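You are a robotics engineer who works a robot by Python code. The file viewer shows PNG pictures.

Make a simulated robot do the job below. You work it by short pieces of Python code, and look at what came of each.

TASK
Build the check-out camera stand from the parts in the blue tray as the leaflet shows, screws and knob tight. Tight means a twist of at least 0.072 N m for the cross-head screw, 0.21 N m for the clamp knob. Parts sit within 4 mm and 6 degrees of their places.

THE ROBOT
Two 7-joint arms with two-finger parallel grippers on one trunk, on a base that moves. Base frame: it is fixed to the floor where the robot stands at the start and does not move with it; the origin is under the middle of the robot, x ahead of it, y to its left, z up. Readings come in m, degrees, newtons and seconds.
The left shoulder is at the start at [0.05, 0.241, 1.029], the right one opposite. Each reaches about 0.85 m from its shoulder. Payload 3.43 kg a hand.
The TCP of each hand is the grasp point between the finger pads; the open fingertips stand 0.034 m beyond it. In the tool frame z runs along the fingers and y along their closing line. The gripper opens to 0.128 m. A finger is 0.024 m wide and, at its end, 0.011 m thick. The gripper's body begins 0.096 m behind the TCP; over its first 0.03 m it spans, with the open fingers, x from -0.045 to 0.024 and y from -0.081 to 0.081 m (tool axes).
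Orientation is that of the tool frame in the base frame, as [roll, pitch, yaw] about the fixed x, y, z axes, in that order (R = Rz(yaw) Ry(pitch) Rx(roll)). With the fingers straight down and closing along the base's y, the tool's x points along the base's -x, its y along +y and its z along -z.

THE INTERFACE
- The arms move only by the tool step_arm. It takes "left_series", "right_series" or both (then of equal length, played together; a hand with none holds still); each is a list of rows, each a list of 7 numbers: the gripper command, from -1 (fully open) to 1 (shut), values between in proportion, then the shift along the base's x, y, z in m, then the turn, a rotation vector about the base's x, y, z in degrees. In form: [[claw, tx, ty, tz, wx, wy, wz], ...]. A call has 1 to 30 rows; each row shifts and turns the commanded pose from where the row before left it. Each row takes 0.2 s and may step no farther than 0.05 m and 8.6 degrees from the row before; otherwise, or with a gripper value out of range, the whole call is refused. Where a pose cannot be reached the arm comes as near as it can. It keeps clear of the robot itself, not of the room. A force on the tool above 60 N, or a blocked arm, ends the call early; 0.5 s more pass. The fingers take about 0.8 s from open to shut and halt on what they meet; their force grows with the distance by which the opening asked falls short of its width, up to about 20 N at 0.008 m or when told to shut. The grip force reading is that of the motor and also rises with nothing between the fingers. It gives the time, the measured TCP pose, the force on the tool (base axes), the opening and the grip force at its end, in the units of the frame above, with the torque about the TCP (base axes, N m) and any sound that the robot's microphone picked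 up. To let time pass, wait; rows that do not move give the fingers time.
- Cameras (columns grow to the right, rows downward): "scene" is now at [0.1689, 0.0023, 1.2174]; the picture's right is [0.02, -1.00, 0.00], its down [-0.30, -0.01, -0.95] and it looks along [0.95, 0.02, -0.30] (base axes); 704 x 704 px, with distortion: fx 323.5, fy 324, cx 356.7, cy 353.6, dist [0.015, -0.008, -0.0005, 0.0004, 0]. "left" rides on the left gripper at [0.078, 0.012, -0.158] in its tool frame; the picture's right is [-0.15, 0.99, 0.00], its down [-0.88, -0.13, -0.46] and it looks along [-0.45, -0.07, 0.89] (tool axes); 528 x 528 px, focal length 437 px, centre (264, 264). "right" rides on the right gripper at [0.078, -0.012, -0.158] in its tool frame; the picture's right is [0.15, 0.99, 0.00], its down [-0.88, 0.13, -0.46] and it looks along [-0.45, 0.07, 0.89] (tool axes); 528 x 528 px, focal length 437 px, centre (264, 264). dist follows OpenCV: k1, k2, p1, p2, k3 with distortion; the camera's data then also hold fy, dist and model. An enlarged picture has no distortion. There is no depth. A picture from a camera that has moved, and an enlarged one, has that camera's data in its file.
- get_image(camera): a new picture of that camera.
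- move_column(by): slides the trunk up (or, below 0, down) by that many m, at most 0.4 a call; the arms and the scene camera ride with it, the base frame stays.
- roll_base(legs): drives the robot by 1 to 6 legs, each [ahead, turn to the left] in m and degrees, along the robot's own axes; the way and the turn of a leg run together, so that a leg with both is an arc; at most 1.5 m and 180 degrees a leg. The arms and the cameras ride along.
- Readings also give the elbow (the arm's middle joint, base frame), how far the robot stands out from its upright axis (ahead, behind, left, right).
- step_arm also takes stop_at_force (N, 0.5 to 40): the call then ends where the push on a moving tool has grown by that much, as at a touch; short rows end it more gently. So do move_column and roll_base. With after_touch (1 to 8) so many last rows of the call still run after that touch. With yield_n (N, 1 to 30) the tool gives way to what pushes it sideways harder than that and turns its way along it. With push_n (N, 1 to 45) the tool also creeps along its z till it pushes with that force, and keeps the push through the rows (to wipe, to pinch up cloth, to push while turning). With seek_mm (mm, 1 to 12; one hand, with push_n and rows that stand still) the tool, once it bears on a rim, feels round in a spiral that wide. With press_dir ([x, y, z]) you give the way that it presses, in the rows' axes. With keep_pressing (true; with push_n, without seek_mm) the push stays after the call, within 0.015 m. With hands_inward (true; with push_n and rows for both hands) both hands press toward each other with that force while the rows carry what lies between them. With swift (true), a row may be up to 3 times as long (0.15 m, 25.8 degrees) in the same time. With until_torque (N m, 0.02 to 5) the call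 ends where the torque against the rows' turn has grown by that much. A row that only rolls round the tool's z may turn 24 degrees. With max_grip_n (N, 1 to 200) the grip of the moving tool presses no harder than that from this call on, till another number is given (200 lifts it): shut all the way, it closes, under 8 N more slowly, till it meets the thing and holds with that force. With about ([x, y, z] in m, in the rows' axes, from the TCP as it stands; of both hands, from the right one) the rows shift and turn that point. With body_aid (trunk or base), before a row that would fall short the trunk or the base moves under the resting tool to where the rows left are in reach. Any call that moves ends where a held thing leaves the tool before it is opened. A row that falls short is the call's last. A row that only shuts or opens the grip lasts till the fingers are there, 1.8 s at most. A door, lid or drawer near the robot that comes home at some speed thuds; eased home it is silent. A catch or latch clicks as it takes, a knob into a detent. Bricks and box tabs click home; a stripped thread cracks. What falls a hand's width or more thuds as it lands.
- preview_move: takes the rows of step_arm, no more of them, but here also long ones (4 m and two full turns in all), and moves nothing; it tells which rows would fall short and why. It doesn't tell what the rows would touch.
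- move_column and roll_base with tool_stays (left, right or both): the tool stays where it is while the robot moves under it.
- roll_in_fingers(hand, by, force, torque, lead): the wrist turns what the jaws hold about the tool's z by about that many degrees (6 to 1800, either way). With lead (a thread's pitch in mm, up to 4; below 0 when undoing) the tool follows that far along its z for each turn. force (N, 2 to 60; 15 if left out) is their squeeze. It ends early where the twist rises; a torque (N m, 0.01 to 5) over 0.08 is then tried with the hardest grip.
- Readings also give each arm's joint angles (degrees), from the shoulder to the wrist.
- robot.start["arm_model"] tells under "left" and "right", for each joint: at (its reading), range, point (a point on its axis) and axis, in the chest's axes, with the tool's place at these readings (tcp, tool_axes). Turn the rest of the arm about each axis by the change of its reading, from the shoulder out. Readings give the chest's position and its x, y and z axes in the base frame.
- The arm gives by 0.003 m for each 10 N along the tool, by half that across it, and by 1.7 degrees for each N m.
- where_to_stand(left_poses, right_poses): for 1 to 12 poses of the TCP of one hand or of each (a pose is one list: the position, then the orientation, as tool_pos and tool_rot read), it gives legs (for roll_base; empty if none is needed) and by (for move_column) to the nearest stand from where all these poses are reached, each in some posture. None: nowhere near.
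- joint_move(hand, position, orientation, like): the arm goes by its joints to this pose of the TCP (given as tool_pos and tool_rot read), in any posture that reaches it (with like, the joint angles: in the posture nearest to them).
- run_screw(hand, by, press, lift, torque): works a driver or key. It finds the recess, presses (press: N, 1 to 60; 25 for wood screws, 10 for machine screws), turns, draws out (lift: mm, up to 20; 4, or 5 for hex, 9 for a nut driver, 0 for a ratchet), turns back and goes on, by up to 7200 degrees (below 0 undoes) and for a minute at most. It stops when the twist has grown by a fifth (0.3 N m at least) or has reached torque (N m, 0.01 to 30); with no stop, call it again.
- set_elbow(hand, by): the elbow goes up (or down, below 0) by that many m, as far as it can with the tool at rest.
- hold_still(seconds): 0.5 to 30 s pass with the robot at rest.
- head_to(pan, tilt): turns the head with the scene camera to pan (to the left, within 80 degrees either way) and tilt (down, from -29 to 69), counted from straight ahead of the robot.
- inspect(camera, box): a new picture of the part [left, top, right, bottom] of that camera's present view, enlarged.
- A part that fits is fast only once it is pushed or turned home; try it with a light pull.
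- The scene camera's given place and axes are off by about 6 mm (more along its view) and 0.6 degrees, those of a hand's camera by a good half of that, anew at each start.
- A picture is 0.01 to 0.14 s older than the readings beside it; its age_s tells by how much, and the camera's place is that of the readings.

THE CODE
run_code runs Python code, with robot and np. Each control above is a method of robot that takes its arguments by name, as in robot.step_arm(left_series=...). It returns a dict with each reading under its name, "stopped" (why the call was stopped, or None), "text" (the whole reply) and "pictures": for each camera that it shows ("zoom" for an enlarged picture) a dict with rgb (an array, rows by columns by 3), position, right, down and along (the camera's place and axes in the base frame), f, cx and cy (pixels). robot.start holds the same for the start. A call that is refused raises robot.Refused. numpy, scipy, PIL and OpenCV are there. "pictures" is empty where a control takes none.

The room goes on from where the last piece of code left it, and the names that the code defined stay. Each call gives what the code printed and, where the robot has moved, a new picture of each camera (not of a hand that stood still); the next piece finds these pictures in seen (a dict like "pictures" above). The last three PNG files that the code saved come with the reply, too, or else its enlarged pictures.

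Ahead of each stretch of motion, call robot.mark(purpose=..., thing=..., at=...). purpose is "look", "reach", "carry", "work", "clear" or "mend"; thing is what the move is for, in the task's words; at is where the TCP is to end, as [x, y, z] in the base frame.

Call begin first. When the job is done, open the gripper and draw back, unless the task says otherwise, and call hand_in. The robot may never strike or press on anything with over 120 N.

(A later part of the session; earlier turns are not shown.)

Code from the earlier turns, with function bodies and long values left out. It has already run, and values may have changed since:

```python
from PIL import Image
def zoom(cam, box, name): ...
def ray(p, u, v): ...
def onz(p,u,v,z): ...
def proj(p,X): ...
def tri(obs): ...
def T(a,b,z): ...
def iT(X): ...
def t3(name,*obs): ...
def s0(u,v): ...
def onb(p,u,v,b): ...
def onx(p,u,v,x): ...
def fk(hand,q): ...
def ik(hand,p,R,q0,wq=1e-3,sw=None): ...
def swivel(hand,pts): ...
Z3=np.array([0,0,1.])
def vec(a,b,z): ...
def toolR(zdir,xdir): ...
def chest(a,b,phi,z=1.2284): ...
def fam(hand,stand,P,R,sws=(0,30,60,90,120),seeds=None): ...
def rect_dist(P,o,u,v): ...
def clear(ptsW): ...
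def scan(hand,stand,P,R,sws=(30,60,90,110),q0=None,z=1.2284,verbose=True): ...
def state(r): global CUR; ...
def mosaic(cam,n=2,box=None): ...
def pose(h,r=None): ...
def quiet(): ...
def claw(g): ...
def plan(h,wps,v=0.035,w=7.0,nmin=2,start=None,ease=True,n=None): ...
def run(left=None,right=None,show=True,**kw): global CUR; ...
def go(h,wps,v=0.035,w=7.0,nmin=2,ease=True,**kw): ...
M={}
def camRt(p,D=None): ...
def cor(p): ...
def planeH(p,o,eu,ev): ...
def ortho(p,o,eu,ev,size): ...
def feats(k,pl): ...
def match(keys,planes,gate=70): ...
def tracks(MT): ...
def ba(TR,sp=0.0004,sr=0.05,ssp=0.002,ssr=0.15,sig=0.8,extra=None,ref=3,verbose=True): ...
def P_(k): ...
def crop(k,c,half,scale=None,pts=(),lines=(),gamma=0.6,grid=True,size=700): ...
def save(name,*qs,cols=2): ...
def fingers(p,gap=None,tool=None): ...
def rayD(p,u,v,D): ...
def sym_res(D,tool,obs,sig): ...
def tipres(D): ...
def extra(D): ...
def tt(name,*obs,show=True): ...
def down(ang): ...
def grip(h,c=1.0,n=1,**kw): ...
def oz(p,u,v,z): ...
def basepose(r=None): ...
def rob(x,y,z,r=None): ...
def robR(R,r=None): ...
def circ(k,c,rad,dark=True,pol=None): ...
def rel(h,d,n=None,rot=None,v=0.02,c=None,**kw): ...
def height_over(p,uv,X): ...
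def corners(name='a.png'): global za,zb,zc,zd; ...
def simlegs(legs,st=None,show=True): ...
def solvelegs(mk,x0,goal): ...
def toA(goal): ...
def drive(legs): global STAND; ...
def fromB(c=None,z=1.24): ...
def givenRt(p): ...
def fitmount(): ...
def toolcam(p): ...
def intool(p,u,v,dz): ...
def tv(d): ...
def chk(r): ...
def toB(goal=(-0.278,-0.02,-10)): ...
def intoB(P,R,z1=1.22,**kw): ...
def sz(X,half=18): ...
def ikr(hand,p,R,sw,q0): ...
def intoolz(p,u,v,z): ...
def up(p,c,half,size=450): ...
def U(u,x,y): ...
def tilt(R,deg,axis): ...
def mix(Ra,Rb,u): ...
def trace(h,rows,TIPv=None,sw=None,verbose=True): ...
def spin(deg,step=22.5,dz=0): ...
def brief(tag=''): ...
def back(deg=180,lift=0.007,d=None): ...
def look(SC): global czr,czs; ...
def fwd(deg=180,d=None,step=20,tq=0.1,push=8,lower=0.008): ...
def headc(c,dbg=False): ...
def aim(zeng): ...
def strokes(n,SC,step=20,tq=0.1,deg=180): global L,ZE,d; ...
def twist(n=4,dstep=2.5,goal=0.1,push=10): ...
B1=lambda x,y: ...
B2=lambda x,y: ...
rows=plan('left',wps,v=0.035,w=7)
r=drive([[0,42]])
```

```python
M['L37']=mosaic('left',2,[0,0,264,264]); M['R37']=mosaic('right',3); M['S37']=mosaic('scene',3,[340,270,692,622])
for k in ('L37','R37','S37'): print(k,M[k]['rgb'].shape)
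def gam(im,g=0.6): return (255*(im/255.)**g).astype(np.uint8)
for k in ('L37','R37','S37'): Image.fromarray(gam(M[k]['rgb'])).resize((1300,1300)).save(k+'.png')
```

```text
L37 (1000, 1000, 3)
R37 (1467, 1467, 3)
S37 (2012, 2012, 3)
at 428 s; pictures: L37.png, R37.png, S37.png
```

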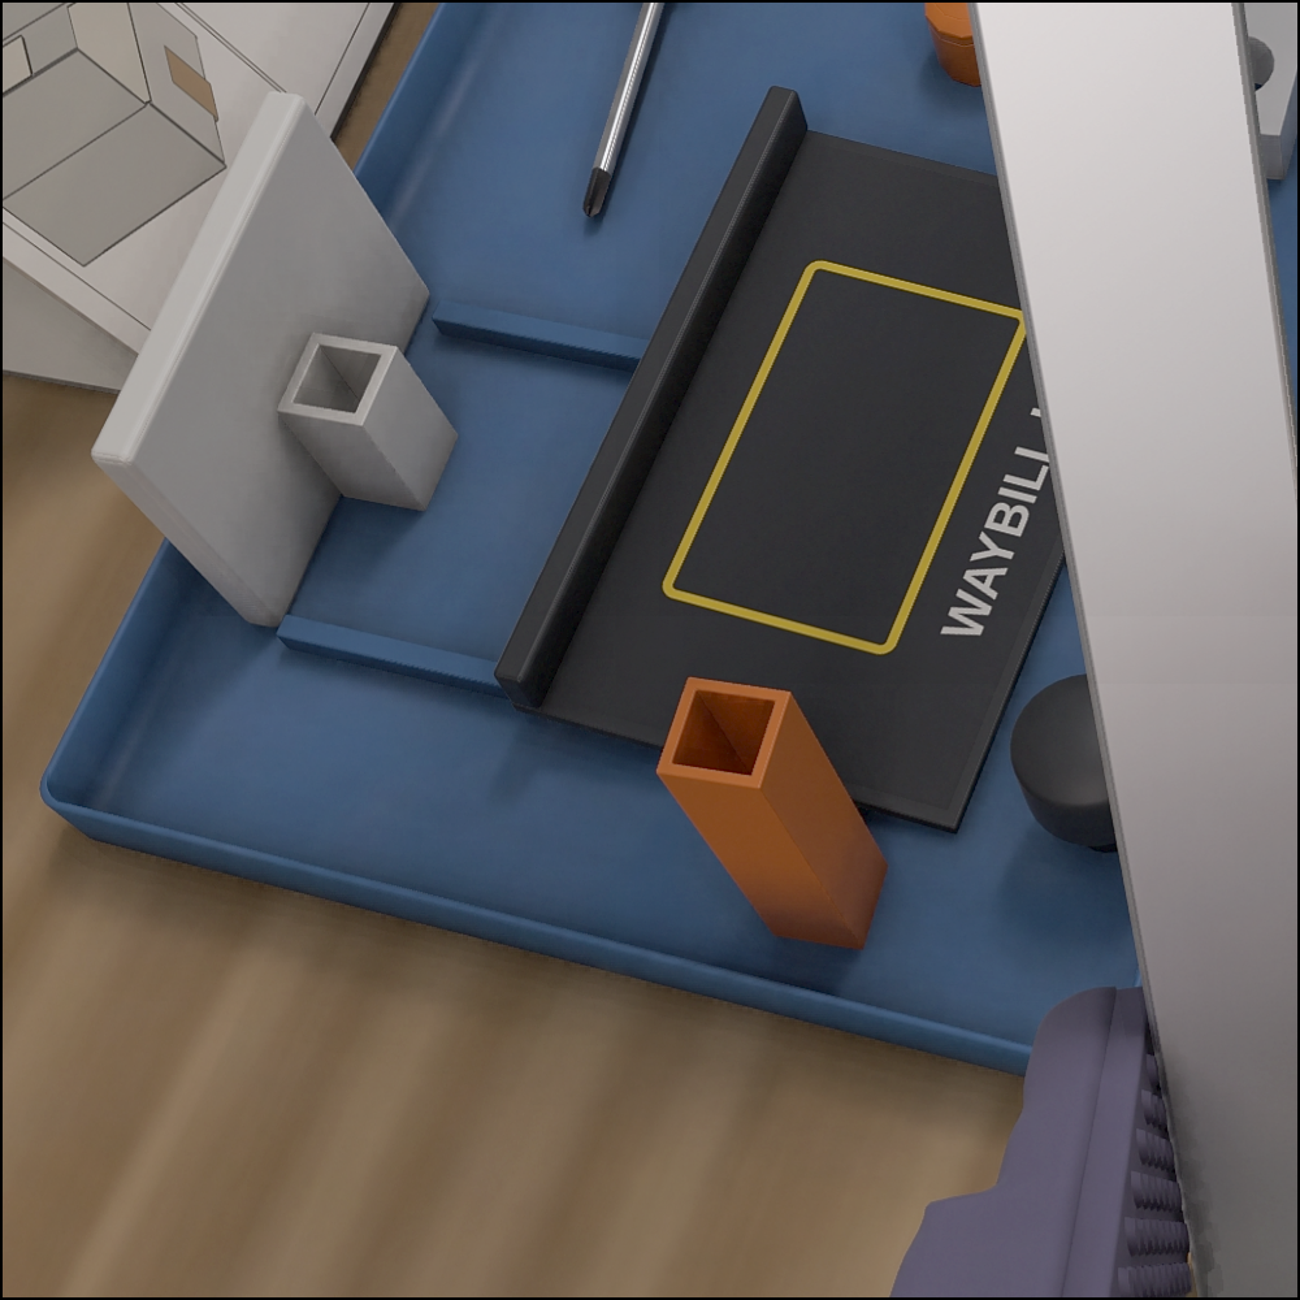

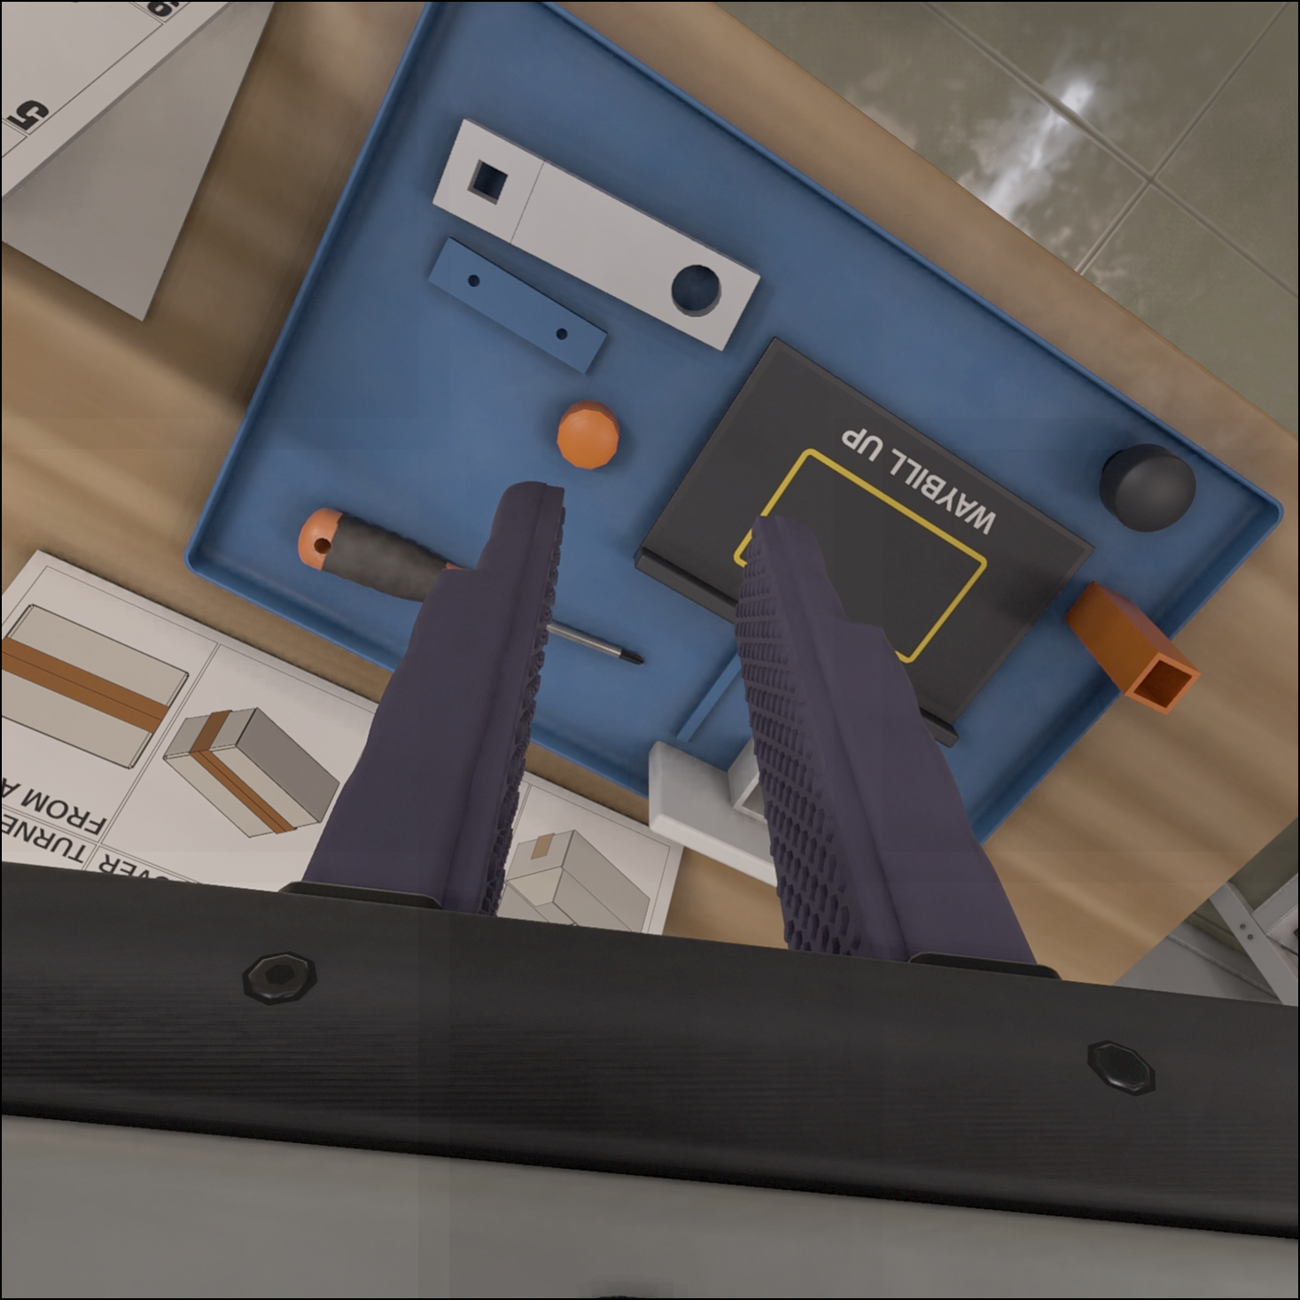

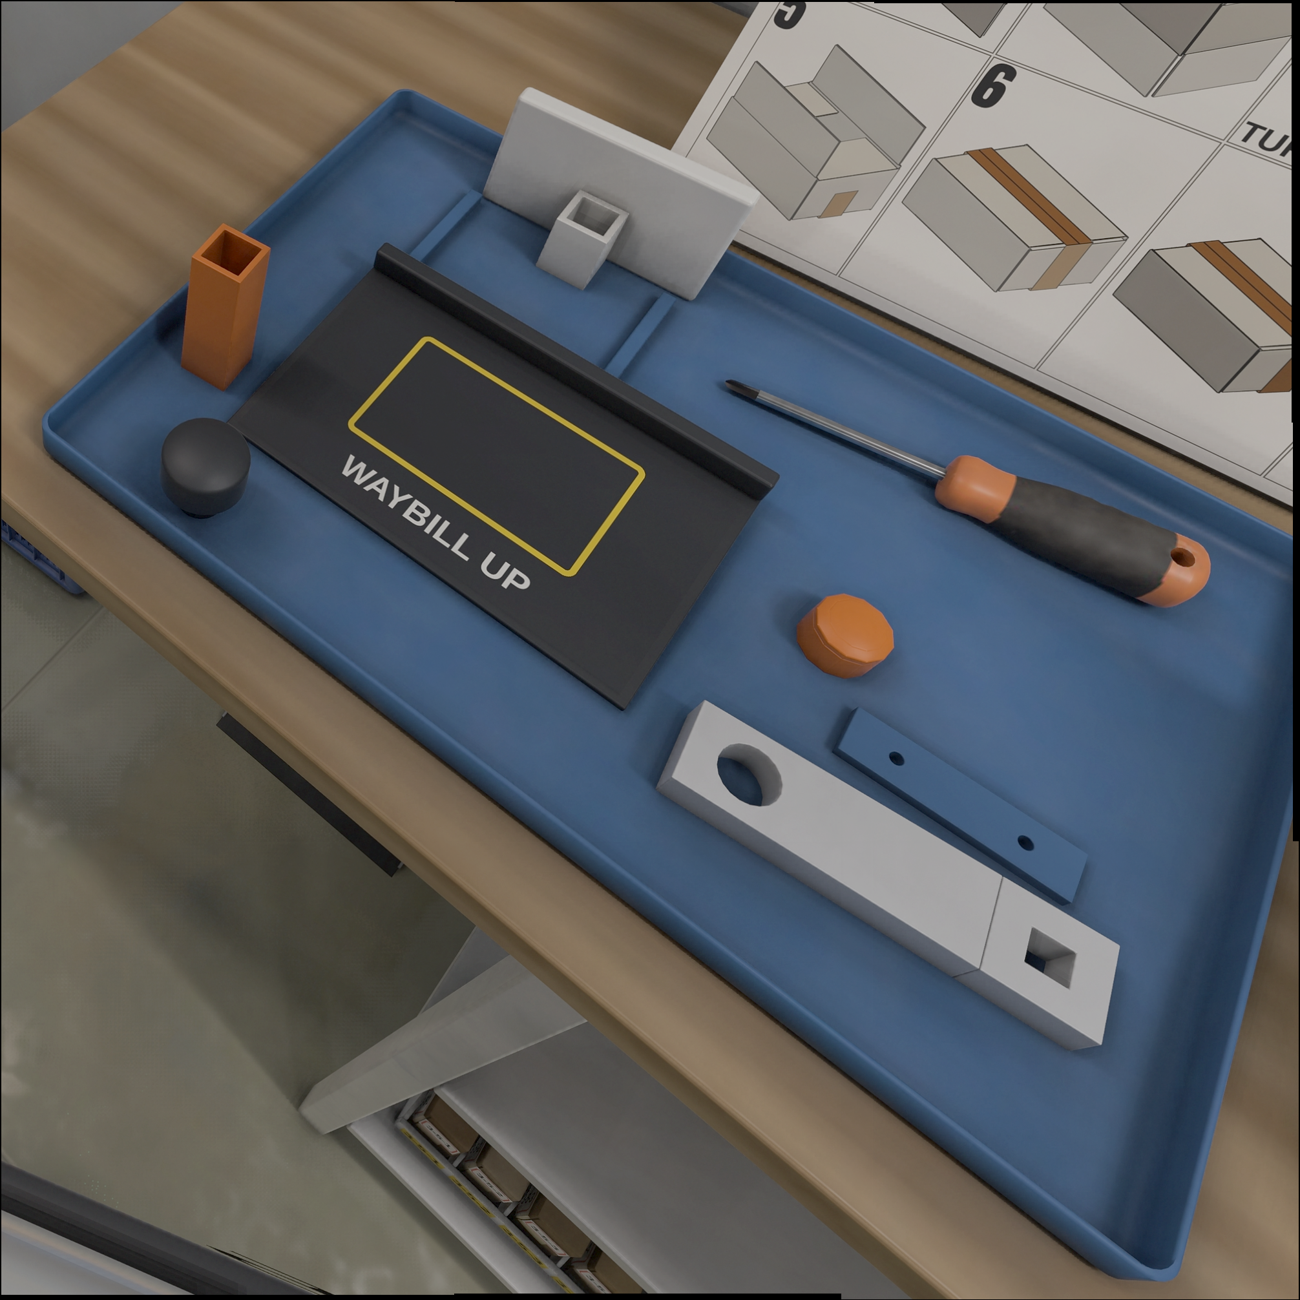

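```python
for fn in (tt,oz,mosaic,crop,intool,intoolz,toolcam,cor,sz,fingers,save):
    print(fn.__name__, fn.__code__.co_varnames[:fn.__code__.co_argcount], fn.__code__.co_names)
def dd(k,u,v,D=1300):
    s=M[k]['rgb'].shape[1]/D
    return (M[k],(u+0.5)*s-0.5,(v+0.5)*s-0.5)
Q={}
Q['fence -a front top']=tt('fence -a front top',dd('L37',797,91),dd('S37',772,485),dd('R37',641,551)) if False else None
Q['pf -a']=tt('platen front -a',dd('S37',624,707),dd('R37',776,338),dd('S36',787,737,1400))
Q['pf +a']=tt('platen front +a',dd('L37',959,826),dd('S37',230,424),dd('R37',1095,550),dd('S36',297,737,1400))
Q['fe +a rear']=tt('fence +a rear top',dd('L37',495,674),dd('S37',386,243),dd('R37',951,747),dd('S36',360,464,1400))
Q['fe -a rear']=tt('fence -a rear top',dd('L37',773,86),dd('S37',779,476),dd('R37',634,567),dd('S36',799,464,1400))
SL=[tt('sleeve +a+b',dd('L37',657,771),dd('S37',225,225),dd('R37',1167,713),dd('S36',140,549,1400)),
    tt('sleeve +a-b',dd('L37',762,787),dd('S37',192,258),dd('R37',1200,674),dd('S36',122,603,1400)),
    tt('sleeve -a-b',dd('L37',791,692),dd('S37',239,282),dd('R37',1160,653),dd('S36',190,598,1400)),
    tt('sleeve -a+b',dd('L37',689,678),dd('S37',270,248),dd('R37',1126,693),dd('S36',207,546,1400))]
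tt('sleeve bot +a-b',dd('L37',863,948),dd('S37',181,366),dd('S36',208,711,1400))
tt('sleeve bot -a-b',dd('L37',887,868),dd('S37',224,390),dd('R37',1095,582),dd('S36',277,707,1400))
CO2=[tt('collar +a+b',dd('L37',278,410),dd('S37',580,190),dd('S36',515,314,1400)),
    tt('collar +a-b',dd('L37',366,424),dd('S37',556,218),dd('S36',508,349,1400)),
    tt('collar -a-b',dd('L37',397,346),dd('S37',606,240),dd('S36',565,348,1400)),
    tt('collar -a+b',dd('L37',313,333),dd('S37',629,209),dd('S36',569,312,1400))]
```

```text
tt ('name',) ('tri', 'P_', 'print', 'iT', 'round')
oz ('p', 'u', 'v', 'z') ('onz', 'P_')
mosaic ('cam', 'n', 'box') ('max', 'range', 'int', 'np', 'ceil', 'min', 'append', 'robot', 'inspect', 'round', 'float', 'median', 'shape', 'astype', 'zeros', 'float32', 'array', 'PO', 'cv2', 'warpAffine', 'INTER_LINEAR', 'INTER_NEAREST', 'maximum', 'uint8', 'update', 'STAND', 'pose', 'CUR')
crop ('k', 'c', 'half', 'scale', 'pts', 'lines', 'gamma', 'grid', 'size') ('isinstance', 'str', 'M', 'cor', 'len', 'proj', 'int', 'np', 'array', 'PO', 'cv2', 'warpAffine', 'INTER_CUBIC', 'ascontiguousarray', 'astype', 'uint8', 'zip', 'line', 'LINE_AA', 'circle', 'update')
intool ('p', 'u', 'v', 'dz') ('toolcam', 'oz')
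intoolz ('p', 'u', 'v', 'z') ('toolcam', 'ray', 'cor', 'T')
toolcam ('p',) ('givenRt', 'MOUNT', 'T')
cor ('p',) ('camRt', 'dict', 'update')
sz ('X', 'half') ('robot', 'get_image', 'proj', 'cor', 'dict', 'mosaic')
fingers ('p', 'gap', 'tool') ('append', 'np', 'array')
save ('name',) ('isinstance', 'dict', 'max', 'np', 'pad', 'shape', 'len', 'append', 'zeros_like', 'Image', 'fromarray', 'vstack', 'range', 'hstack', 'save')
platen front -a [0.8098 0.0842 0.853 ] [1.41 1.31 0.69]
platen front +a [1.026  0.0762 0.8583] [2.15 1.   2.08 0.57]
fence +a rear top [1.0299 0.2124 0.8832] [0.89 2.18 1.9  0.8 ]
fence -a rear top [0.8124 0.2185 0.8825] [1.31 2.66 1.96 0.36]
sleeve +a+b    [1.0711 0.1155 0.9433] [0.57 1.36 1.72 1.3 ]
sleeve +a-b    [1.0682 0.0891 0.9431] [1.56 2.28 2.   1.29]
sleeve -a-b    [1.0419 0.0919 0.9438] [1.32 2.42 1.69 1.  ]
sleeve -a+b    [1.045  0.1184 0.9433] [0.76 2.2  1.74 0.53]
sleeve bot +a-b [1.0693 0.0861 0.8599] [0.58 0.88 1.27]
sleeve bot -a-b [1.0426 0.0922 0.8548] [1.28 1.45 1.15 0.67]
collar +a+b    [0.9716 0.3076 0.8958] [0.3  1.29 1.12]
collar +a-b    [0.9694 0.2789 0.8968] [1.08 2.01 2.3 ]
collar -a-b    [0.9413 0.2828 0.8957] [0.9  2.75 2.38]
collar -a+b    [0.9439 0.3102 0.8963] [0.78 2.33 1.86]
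at 428 s; pictures: none, as the robot has not moved
```

```python
fd=vec(np.cos(np.radians(-1.6)),np.sin(np.radians(-1.6)),0)       # along fence (+a)
fb=vec(-np.sin(np.radians(-1.6)),np.cos(np.radians(-1.6)),0)      # to the rear
tl_=np.radians(4.0)
zP=fb*np.sin(tl_)-Z3*np.cos(tl_)
RP=toolR(zP,fd)
print(np.round([tv(RP[:,i]) for i in range(3)],3))
Ftop=T(0.951,0.2106,0.883)
PPg=Ftop+zP*(0.0140-0.034)     # fingertips 14 mm below fence top
print(iT(PPg))
PPa=PPg-zP*0.04
p,R=pose('right')
wps=[(T(0.86,0.16,1.13),mix(R,RP,0.6),claw(0.026)),(PPa-zP*0.05,RP,claw(0.026)),(PPa,RP,claw(0.026))]
rows=plan('right',wps,v=0.04,w=8)
print(len(rows)); trace('right',rows)
print(robot.preview_move(right_series=rows)['text'][:600])
```

```text
[[ 1.    -0.028 -0.   ]
 [ 0.028  0.997  0.07 ]
 [ 0.002  0.07  -0.998]]
[0.951  0.2092 0.903 ]
18
2 [0.77 0.11 1.22] [ 142.   37. -115.  100.  -50.   92. -106.] err 0 0 elb [0.48 0.04 1.43] clr [0.294 0.527 0.454] tip 
5 [0.81 0.13 1.18] [ 133.   32. -113.   97.  -56.   87.  -82.] err 0 0 elb [0.51 0.07 1.41] clr [0.27  0.486 0.435] tip 
8 [0.85 0.16 1.14] [ 125.   27. -113.   91.  -61.   84.  -59.] err 0 0 elb [0.55 0.09 1.39] clr [0.246 0.446 0.417] tip 
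11 [0.9  0.18 1.08] [ 115.   19. -113.   83.  -67.   79.  -37.] err 0 0 elb [0.6  0.1  1.35] clr [0.218 0.398 0.399] tip 
14 [0.94 0.2  1.01] [ 106.   10. -114.   70.  -72.   75.  -17.] err 0 0 elb [0.66 0.11 1.31] clr [0.202 0.348 0.381] tip 
17 [0.95 0.21 0.94] [  98.    7. -116.   64.  -75.   70.  -13.] err 0 0 elb [0.68 0.11 1.27] clr [0.187 0.308 0.373] tip 
every row is in reach
at 428 s; pictures: scene
```

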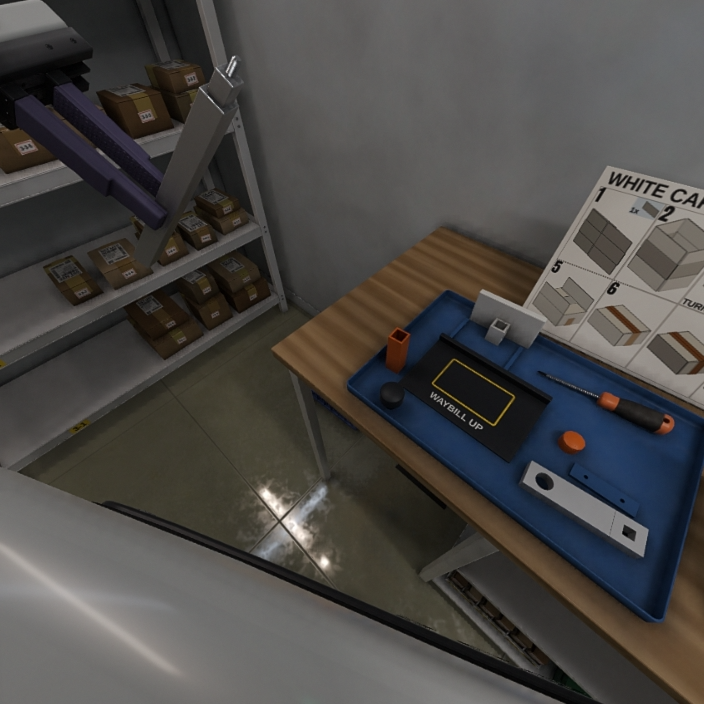

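```python
robot.mark(purpose='reach',thing='platen',at=list(PPg))
r=run(right=rows)
M['R38']=mosaic('right',2)
pts=[T(1.0299,0.2124,0.883),T(0.8124,0.2185,0.883),T(1.0297,0.2044,0.8835),T(0.8122,0.2105,0.8835),T(0.951,0.2106,0.883)]
k=M['R38']; print(k['rgb'].shape)
c=crop('R38',(k['rgb'].shape[1]/2,k['rgb'].shape[1]*0.35),k['rgb'].shape[1]*0.35,pts=pts,size=1200)
save('r38',c,cols=1)
```

```text
t 431.6 stop None | base [ 0.76  -0.326] phi 64.9 out [0.628, 0.28, 0.599, 0.319] cz 1.2319
 left: tcp [ 1.2194 -0.1273  1.2207] rot [-179.9  -44.9 -107.5] gap 0.0195 gf 20.0 F [-0.1  0.1 -1.5] q [ 126.   82. -102.   95.  -39.   97.  -64.] elb [ 1.3  -0.46  1.27]
 right: tcp [0.9518 0.2075 0.9444] rot [175.9   0.   48.7] gap 0.0259 gf 0.1 F [-0.2 -0.2  0.2] q [ 104.    4. -127.   64.  -64.   65.  -16.] elb [0.69 0.1  1.3 ]
 >> right joints allow a turn about the tool's z of: [190.0, -160.0]
 >> stops so far: 1
(1013, 1013, 3)
Traceback (most recent call last):
  File "code112", line 7, in <module>
    save('r38',c,cols=1)
    ~~~~^^^^^^^^^^^^^^^^
  File "code18", line 23, in save
    Image.fromarray(np.vstack([np.hstack(ims[i:i+cols]) for i in range(0,len(ims),cols)])).save(name)
    ~~~~~~~~~~~~~~~~~~~~~~~~~~~~~~~~~~~~~~~~~~~~~~~~~~~~~~~~~~~~~~~~~~~~~~~~~~~~~~~~~~~~~~~~~~~^^^^^^
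ValueError: unknown file extension:
at 432 s; pictures: scene, right, 736_zoom.png, 737_zoom.png, 738_zoom.png
```

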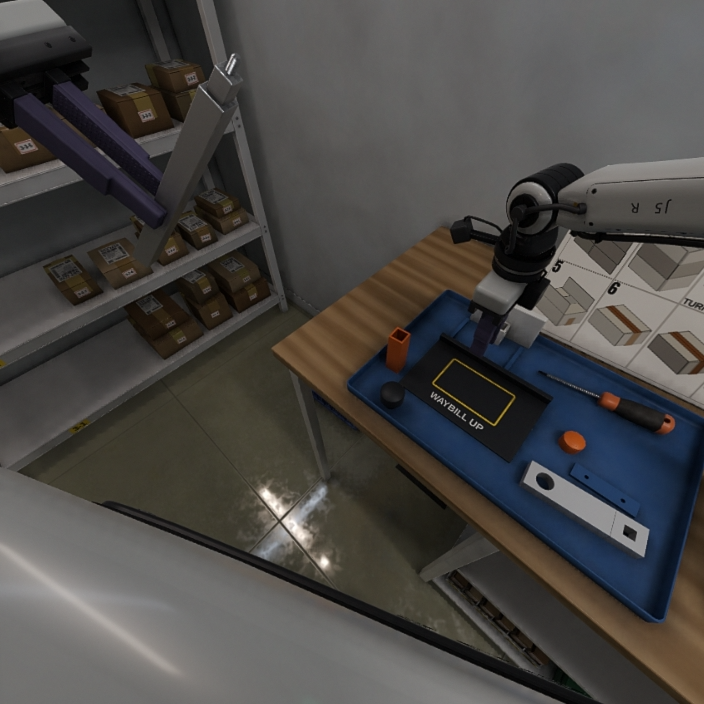

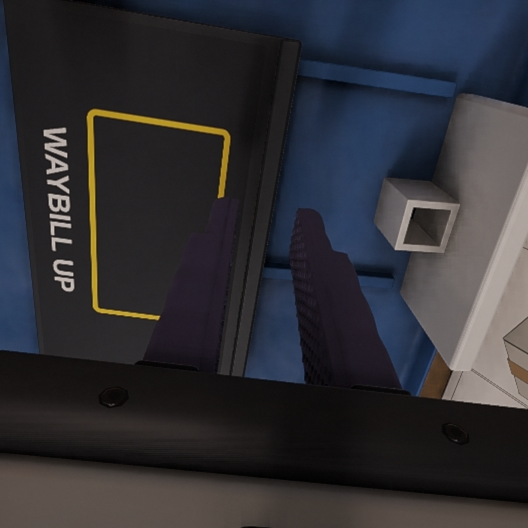

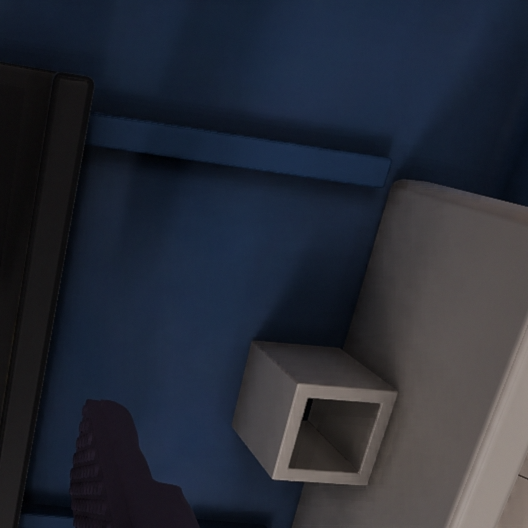

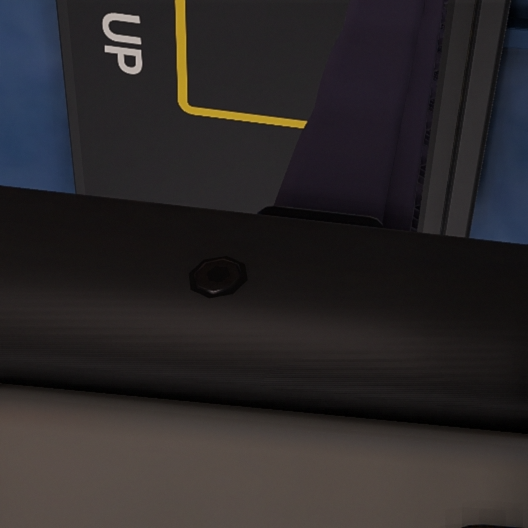

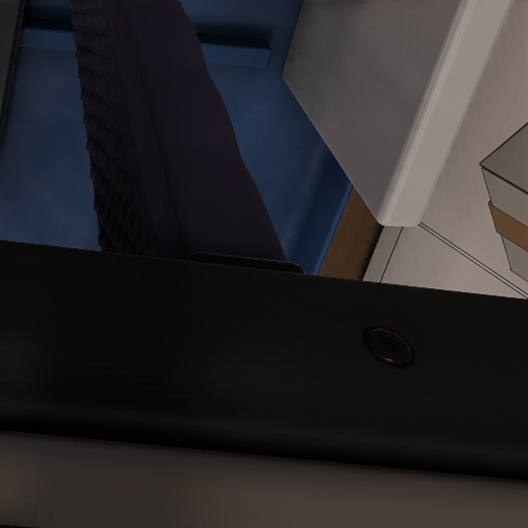

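```python
save('r38.png',c,cols=1)
print({kk:(vv if not hasattr(vv,'shape') or vv.size<10 else vv.shape) for kk,vv in c.items()})
```

```text
{'position': array([1.3868, 0.6894, 1.1013]), 'right': array([ 0.8384, -0.5405,  0.0704]), 'down': array([-0.5069, -0.7256,  0.4654]), 'along': array([-0.2006, -0.4259, -0.8823]), 'f': 1420.674093921873, 'cx': np.float64(600.6769143985333), 'cy': np.float64(857.8197715413905), 'cam': 'right', 'stand': 14, 'tool': (array([1.3529, 0.6186, 0.9444]), array([[ 0.66  ,  0.7493,  0.0537],
       [ 0.7513, -0.6583, -0.0472],
       [ 0.    ,  0.0715, -0.9974]])), 'gap': 0.0259, 'rgb': (1200, 1200, 3)}
at 432 s; pictures: r38.png
```

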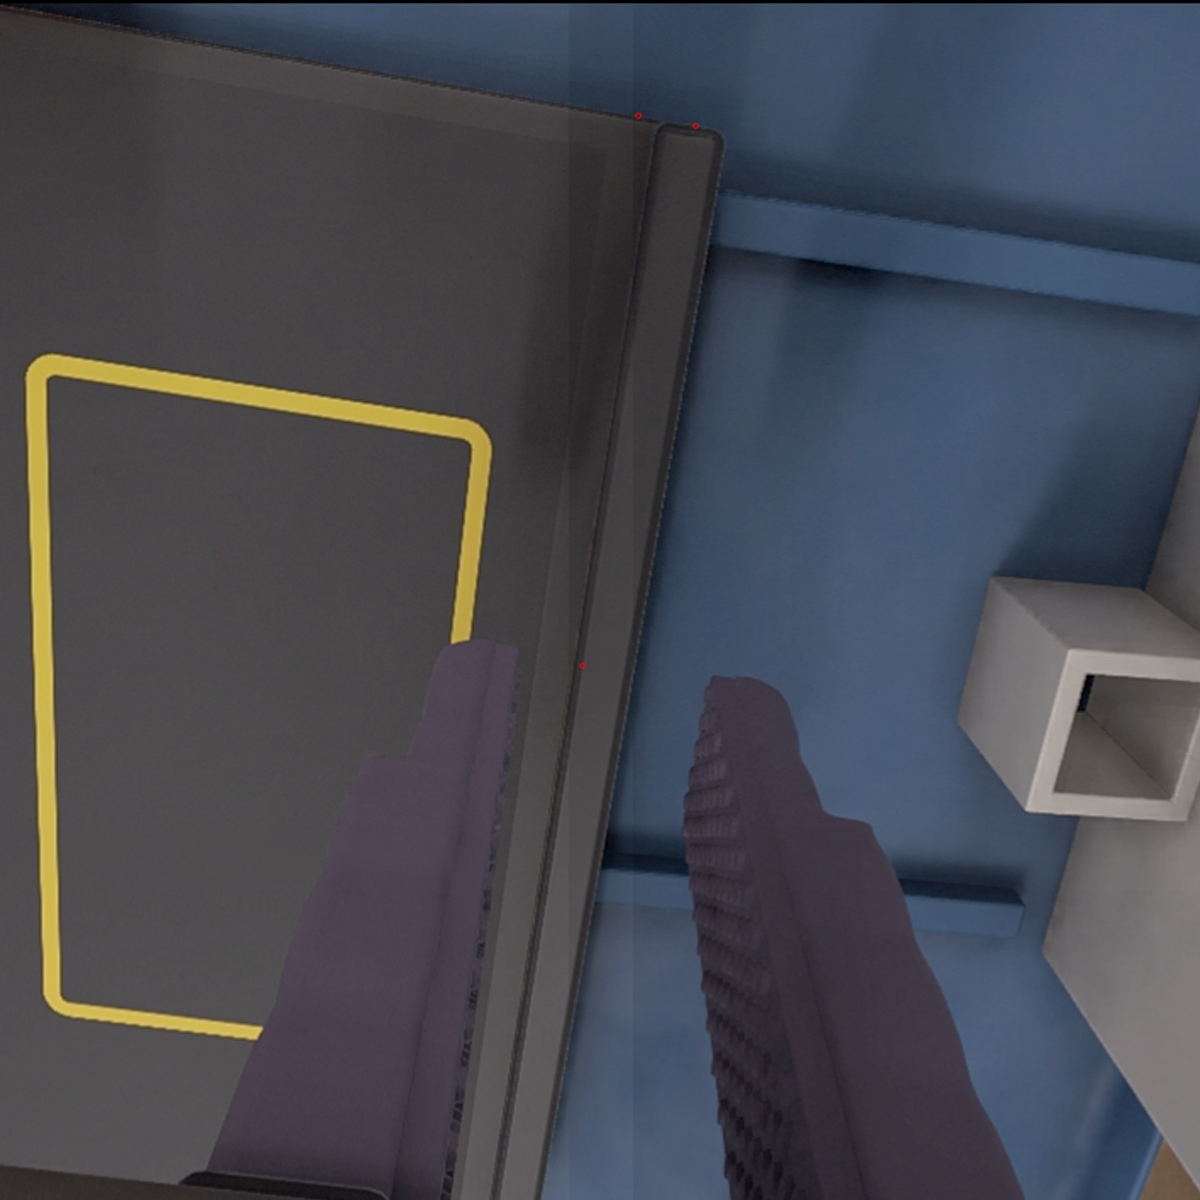

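```python
p,R=pose('right')
zt=(T(0.951,0.213,0.883)-p)@R[:,2]; print('z tool of fence top',zt)
for nm_,(u,v) in dict(f0=(657,128),f1=(580,666),f2=(497,1195),r0=(724,135),r1=(642,640),r2=(545,1195)).items():
    print(nm_,np.round(intoolz(c,u,v,zt),4), np.round(iT(oz(c,u,v,0.883)),4))
```

```text
z tool of fence top 0.061633835610116455
f0 [ 0.0783 -0.0043  0.0616] [1.0287 0.2072 0.883 ]
f1 [ 0.0001 -0.0037  0.0616] [0.9509 0.2102 0.883 ]
f2 [-0.1111 -0.0042  0.0616] [0.8402 0.2129 0.883 ]
r0 [0.0789 0.0049 0.0616] [1.0295 0.2165 0.883 ]
r1 [0.0059 0.0055 0.0616] [0.9567 0.2192 0.883 ]
r2 [-0.1097  0.0052  0.0616] [0.8413 0.2223 0.883 ]
at 432 s; pictures: none, as the robot has not moved
```

```python
p,R=pose('right')
r=rel('right',R[:,2]*0.030+R[:,1]*0.0005,v=0.02,show=False)
r=rel('right',R[:,2]*0.0112,n=3,stop_at_force=4)
print(r['stopped'])
if r['stopped'] is None:
    r=grip('right',1.0)
M['R39']=mosaic('right',2)
Image.fromarray(gam(M['R39']['rgb'])).save('r39.png')
```

```text
t 433.8 stop None | base [ 0.76  -0.326] phi 64.9 out [0.631, 0.28, 0.599, 0.316] cz 1.2328
 left: tcp [ 1.2191 -0.1271  1.2206] rot [-179.9  -44.8 -107.6] gap 0.0195 gf 19.5 F [ 0.3  0.2 -0.8] q [ 126.   82. -102.   95.  -39.   96.  -64.] elb [ 1.3  -0.46  1.27]
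 right: tcp [0.95   0.2092 0.9054] rot [176.    0.   48.7] gap 0.0259 gf 0.1 F [0.5 0.9 0.2] q [  98.    3. -126.   61.  -68.   63.  -16.] elb [0.69 0.1  1.27]
 >> right joints allow a turn about the tool's z of: [190.0, -150.0]
 >> stops so far: 1
None
t 434.8 stop None | base [ 0.76  -0.326] phi 64.9 out [0.631, 0.28, 0.599, 0.316] cz 1.2328
 left: tcp [ 1.2193 -0.1272  1.2206] rot [-179.9  -44.8 -107.5] gap 0.0195 gf 19.8 F [ 0.7  0.  -1.8] q [ 126.   82. -102.   95.  -39.   96.  -64.] elb [ 1.3  -0.46  1.27]
 right: tcp [0.9502 0.2091 0.9053] rot [176.    0.1  48.6] gap 0.0097 gf 20.3 F [-0.1 -0.3  0.6] q [  98.    3. -126.   61.  -68.   63.  -16.] elb [0.69 0.1  1.27]
 >> left_mean force: [0.16, 0.07, -1.4]
 >> right_mean force: [-0.06, -0.13, -0.03]
 >> right joints allow a turn about the tool's z of: [190.0, -150.0]
 >> stops so far: 1
at 435 s; pictures: scene, right, r39.png
```

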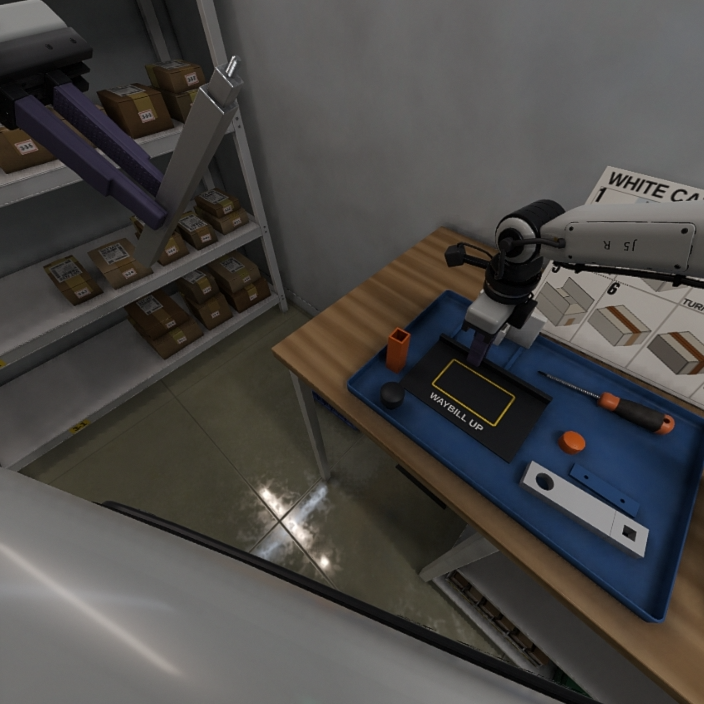

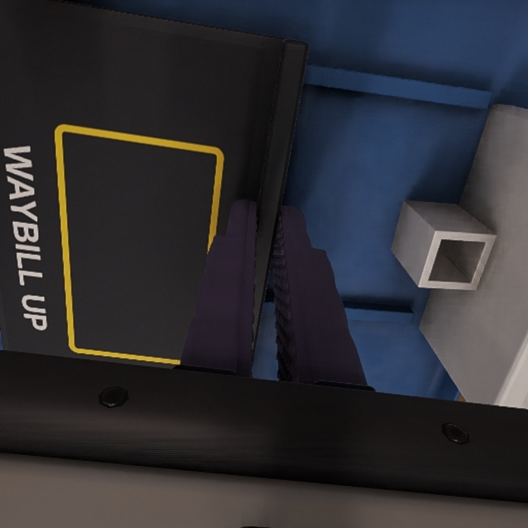

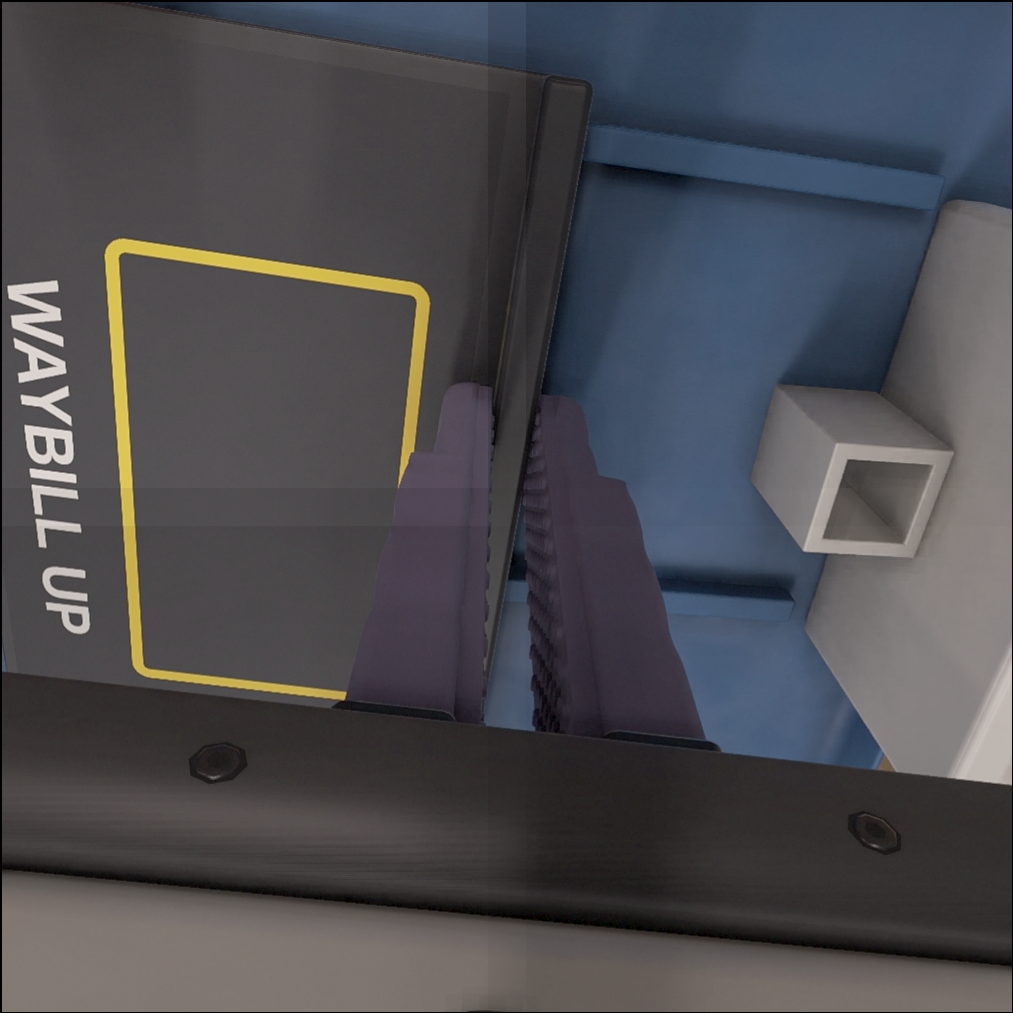

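```python
robot.mark(purpose='carry',thing='platen',at=list(T(0.29,0.474,0.905)))
r=rel('right',vec(0,0,0.03),n=4)
print(r['right_wrist_force'],r['right_wrist_torque'])
M['R40']=mosaic('right',2)
Image.fromarray(gam(M['R40']['rgb'])).save('r40.png')
```

```text
t 436.1 stop None | base [ 0.76  -0.326] phi 64.9 out [0.631, 0.28, 0.599, 0.322] cz 1.2328
 left: tcp [ 1.2193 -0.1271  1.2206] rot [ 180.   -44.8 -107.5] gap 0.0195 gf 20.3 F [ 0.5 -0.8 -0.7] q [ 126.   82. -102.   95.  -39.   96.  -64.] elb [ 1.3  -0.46  1.27]
 right: tcp [0.9507 0.2104 0.9356] rot [175.9   0.   48.6] gap 0.0097 gf 20.0 F [ 0.7 -0.3 -2.1] q [ 101.    4. -125.   63.  -67.   65.  -16.] elb [0.68 0.1  1.28]
 >> right joints allow a turn about the tool's z of: [190.0, -150.0]
 >> stops so far: 1
[0.3, 0.7, -2.1] [-0.01, -0.09, 0.01]
at 436 s; pictures: scene, right, r40.png
```

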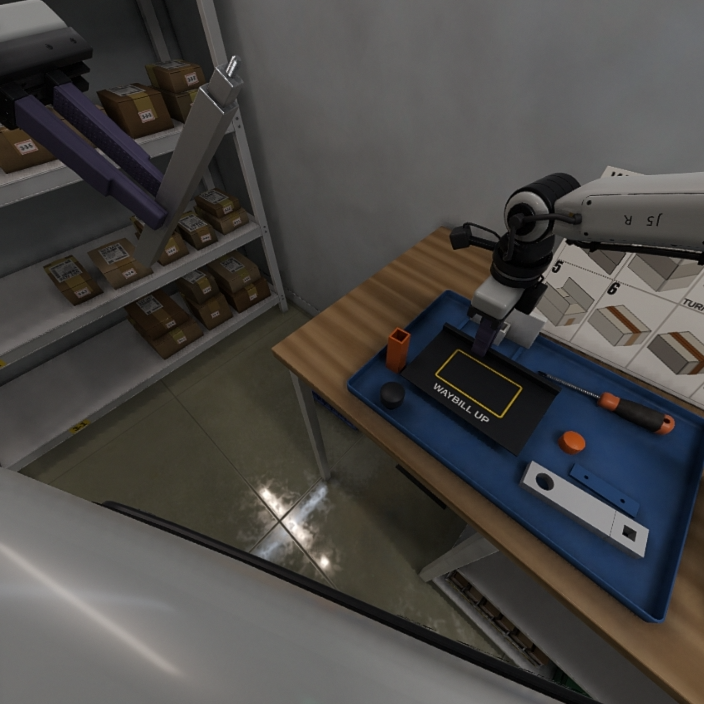

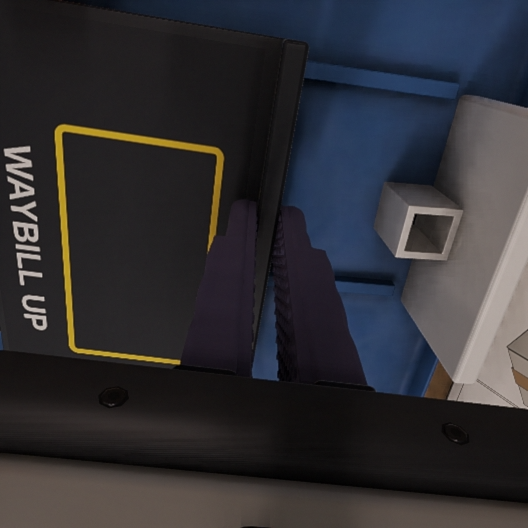

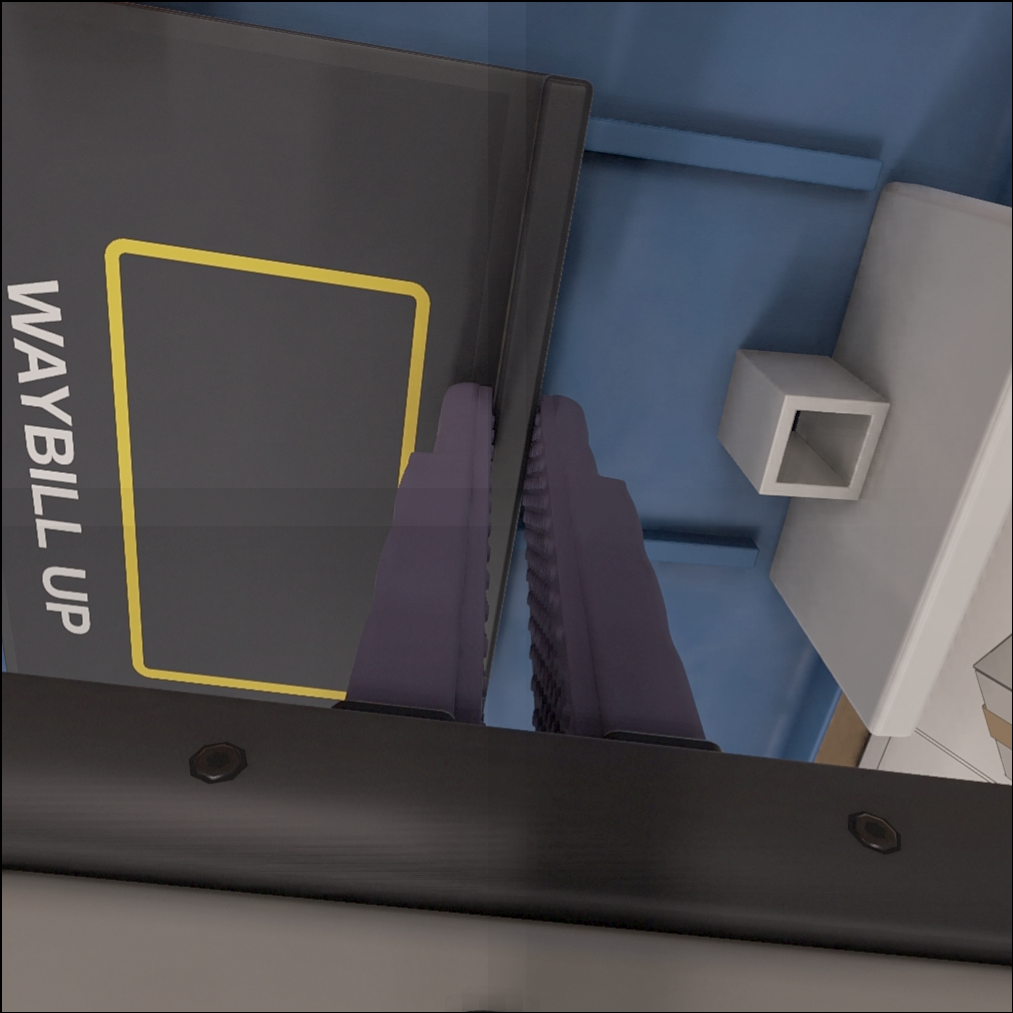

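```python
p,R=pose('right')
RF=np.array([[1.,0,0],[0,-1,0],[0,0,-1]])   # camera ahead of the hand
PCr=rob(0.43,-0.2,1.24); RCr=robR(RF)
Rmid=mix(R,RCr,0.5)
wps=[(p+vec(-0.008,-0.004,0.05),R,1.0),(p+vec(-0.03,-0.015,0.11),mix(R,RCr,0.05),1.0),(PCr,RCr,1.0)]
rows=plan('right',wps,v=0.035,w=6)
print(len(rows)); trace('right',rows)
print(iT(PCr))
pv=robot.preview_move(right_series=rows); print(pv['text'][:600])
if 'every row is in reach' in pv['text']:
    r=run(right=rows)
```

```text
16
2 [0.93 0.2  1.02] [ 111.    9. -122.   71.  -63.   71.  -13.] err 0 0 elb [0.66 0.1  1.34] clr [0.227 0.35  0.379] tip 
5 [0.89 0.19 1.08] [ 121.   16. -122.   81.  -60.   76.    1.] err 0 0 elb [0.61 0.09 1.38] clr [0.248 0.394 0.39 ] tip 
8 [0.85 0.17 1.13] [ 130.   23. -123.   87.  -55.   80.   16.] err 0 0 elb [0.57 0.07 1.41] clr [0.27  0.429 0.399] tip 
11 [0.8  0.16 1.19] [ 139.   28. -125.   91.  -49.   85.   30.] err 0 0 elb [0.52 0.05 1.44] clr [0.294 0.468 0.408] tip 
14 [0.77 0.15 1.23] [ 148.   32. -128.   92.  -44.   90.   42.] err 0 0 elb [0.49 0.02 1.46] clr [0.315 0.505 0.416] tip 
15 [0.76 0.15 1.24] [ 149.   32. -128.   92.  -44.   91.   43.] err 0 0 elb [0.49 0.02 1.46] clr [0.317 0.509 0.417] tip 
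[0.7612 0.1462 1.24  ]
every row is in reach
t 439.5 stop None | base [ 0.76  -0.326] phi 64.9 out [0.531, 0.28, 0.599, 0.474] cz 1.2326
 left: tcp [ 1.2191 -0.1273  1.2207] rot [-179.9  -44.8 -107.5] gap 0.0195 gf 19.9 F [-0.2 -0.6 -2.1] q [ 126.   82. -102.   95.  -39.   96.  -64.] elb [ 1.3  -0.46  1.27]
 right: tcp [0.7629 0.1467 1.2386] rot [179.9  -0.2 -17.8] gap 0.0097 gf 19.9 F [ 0.2  0.2 -1.2] q [ 146.   34. -124.   92.  -46.   93.   45.] elb [0.49 0.03 1.45]
 >> right joints allow a turn about the tool's z of: [140.0, -230.0]
 >> stops so far: 1
at 440 s; pictures: scene, right
```

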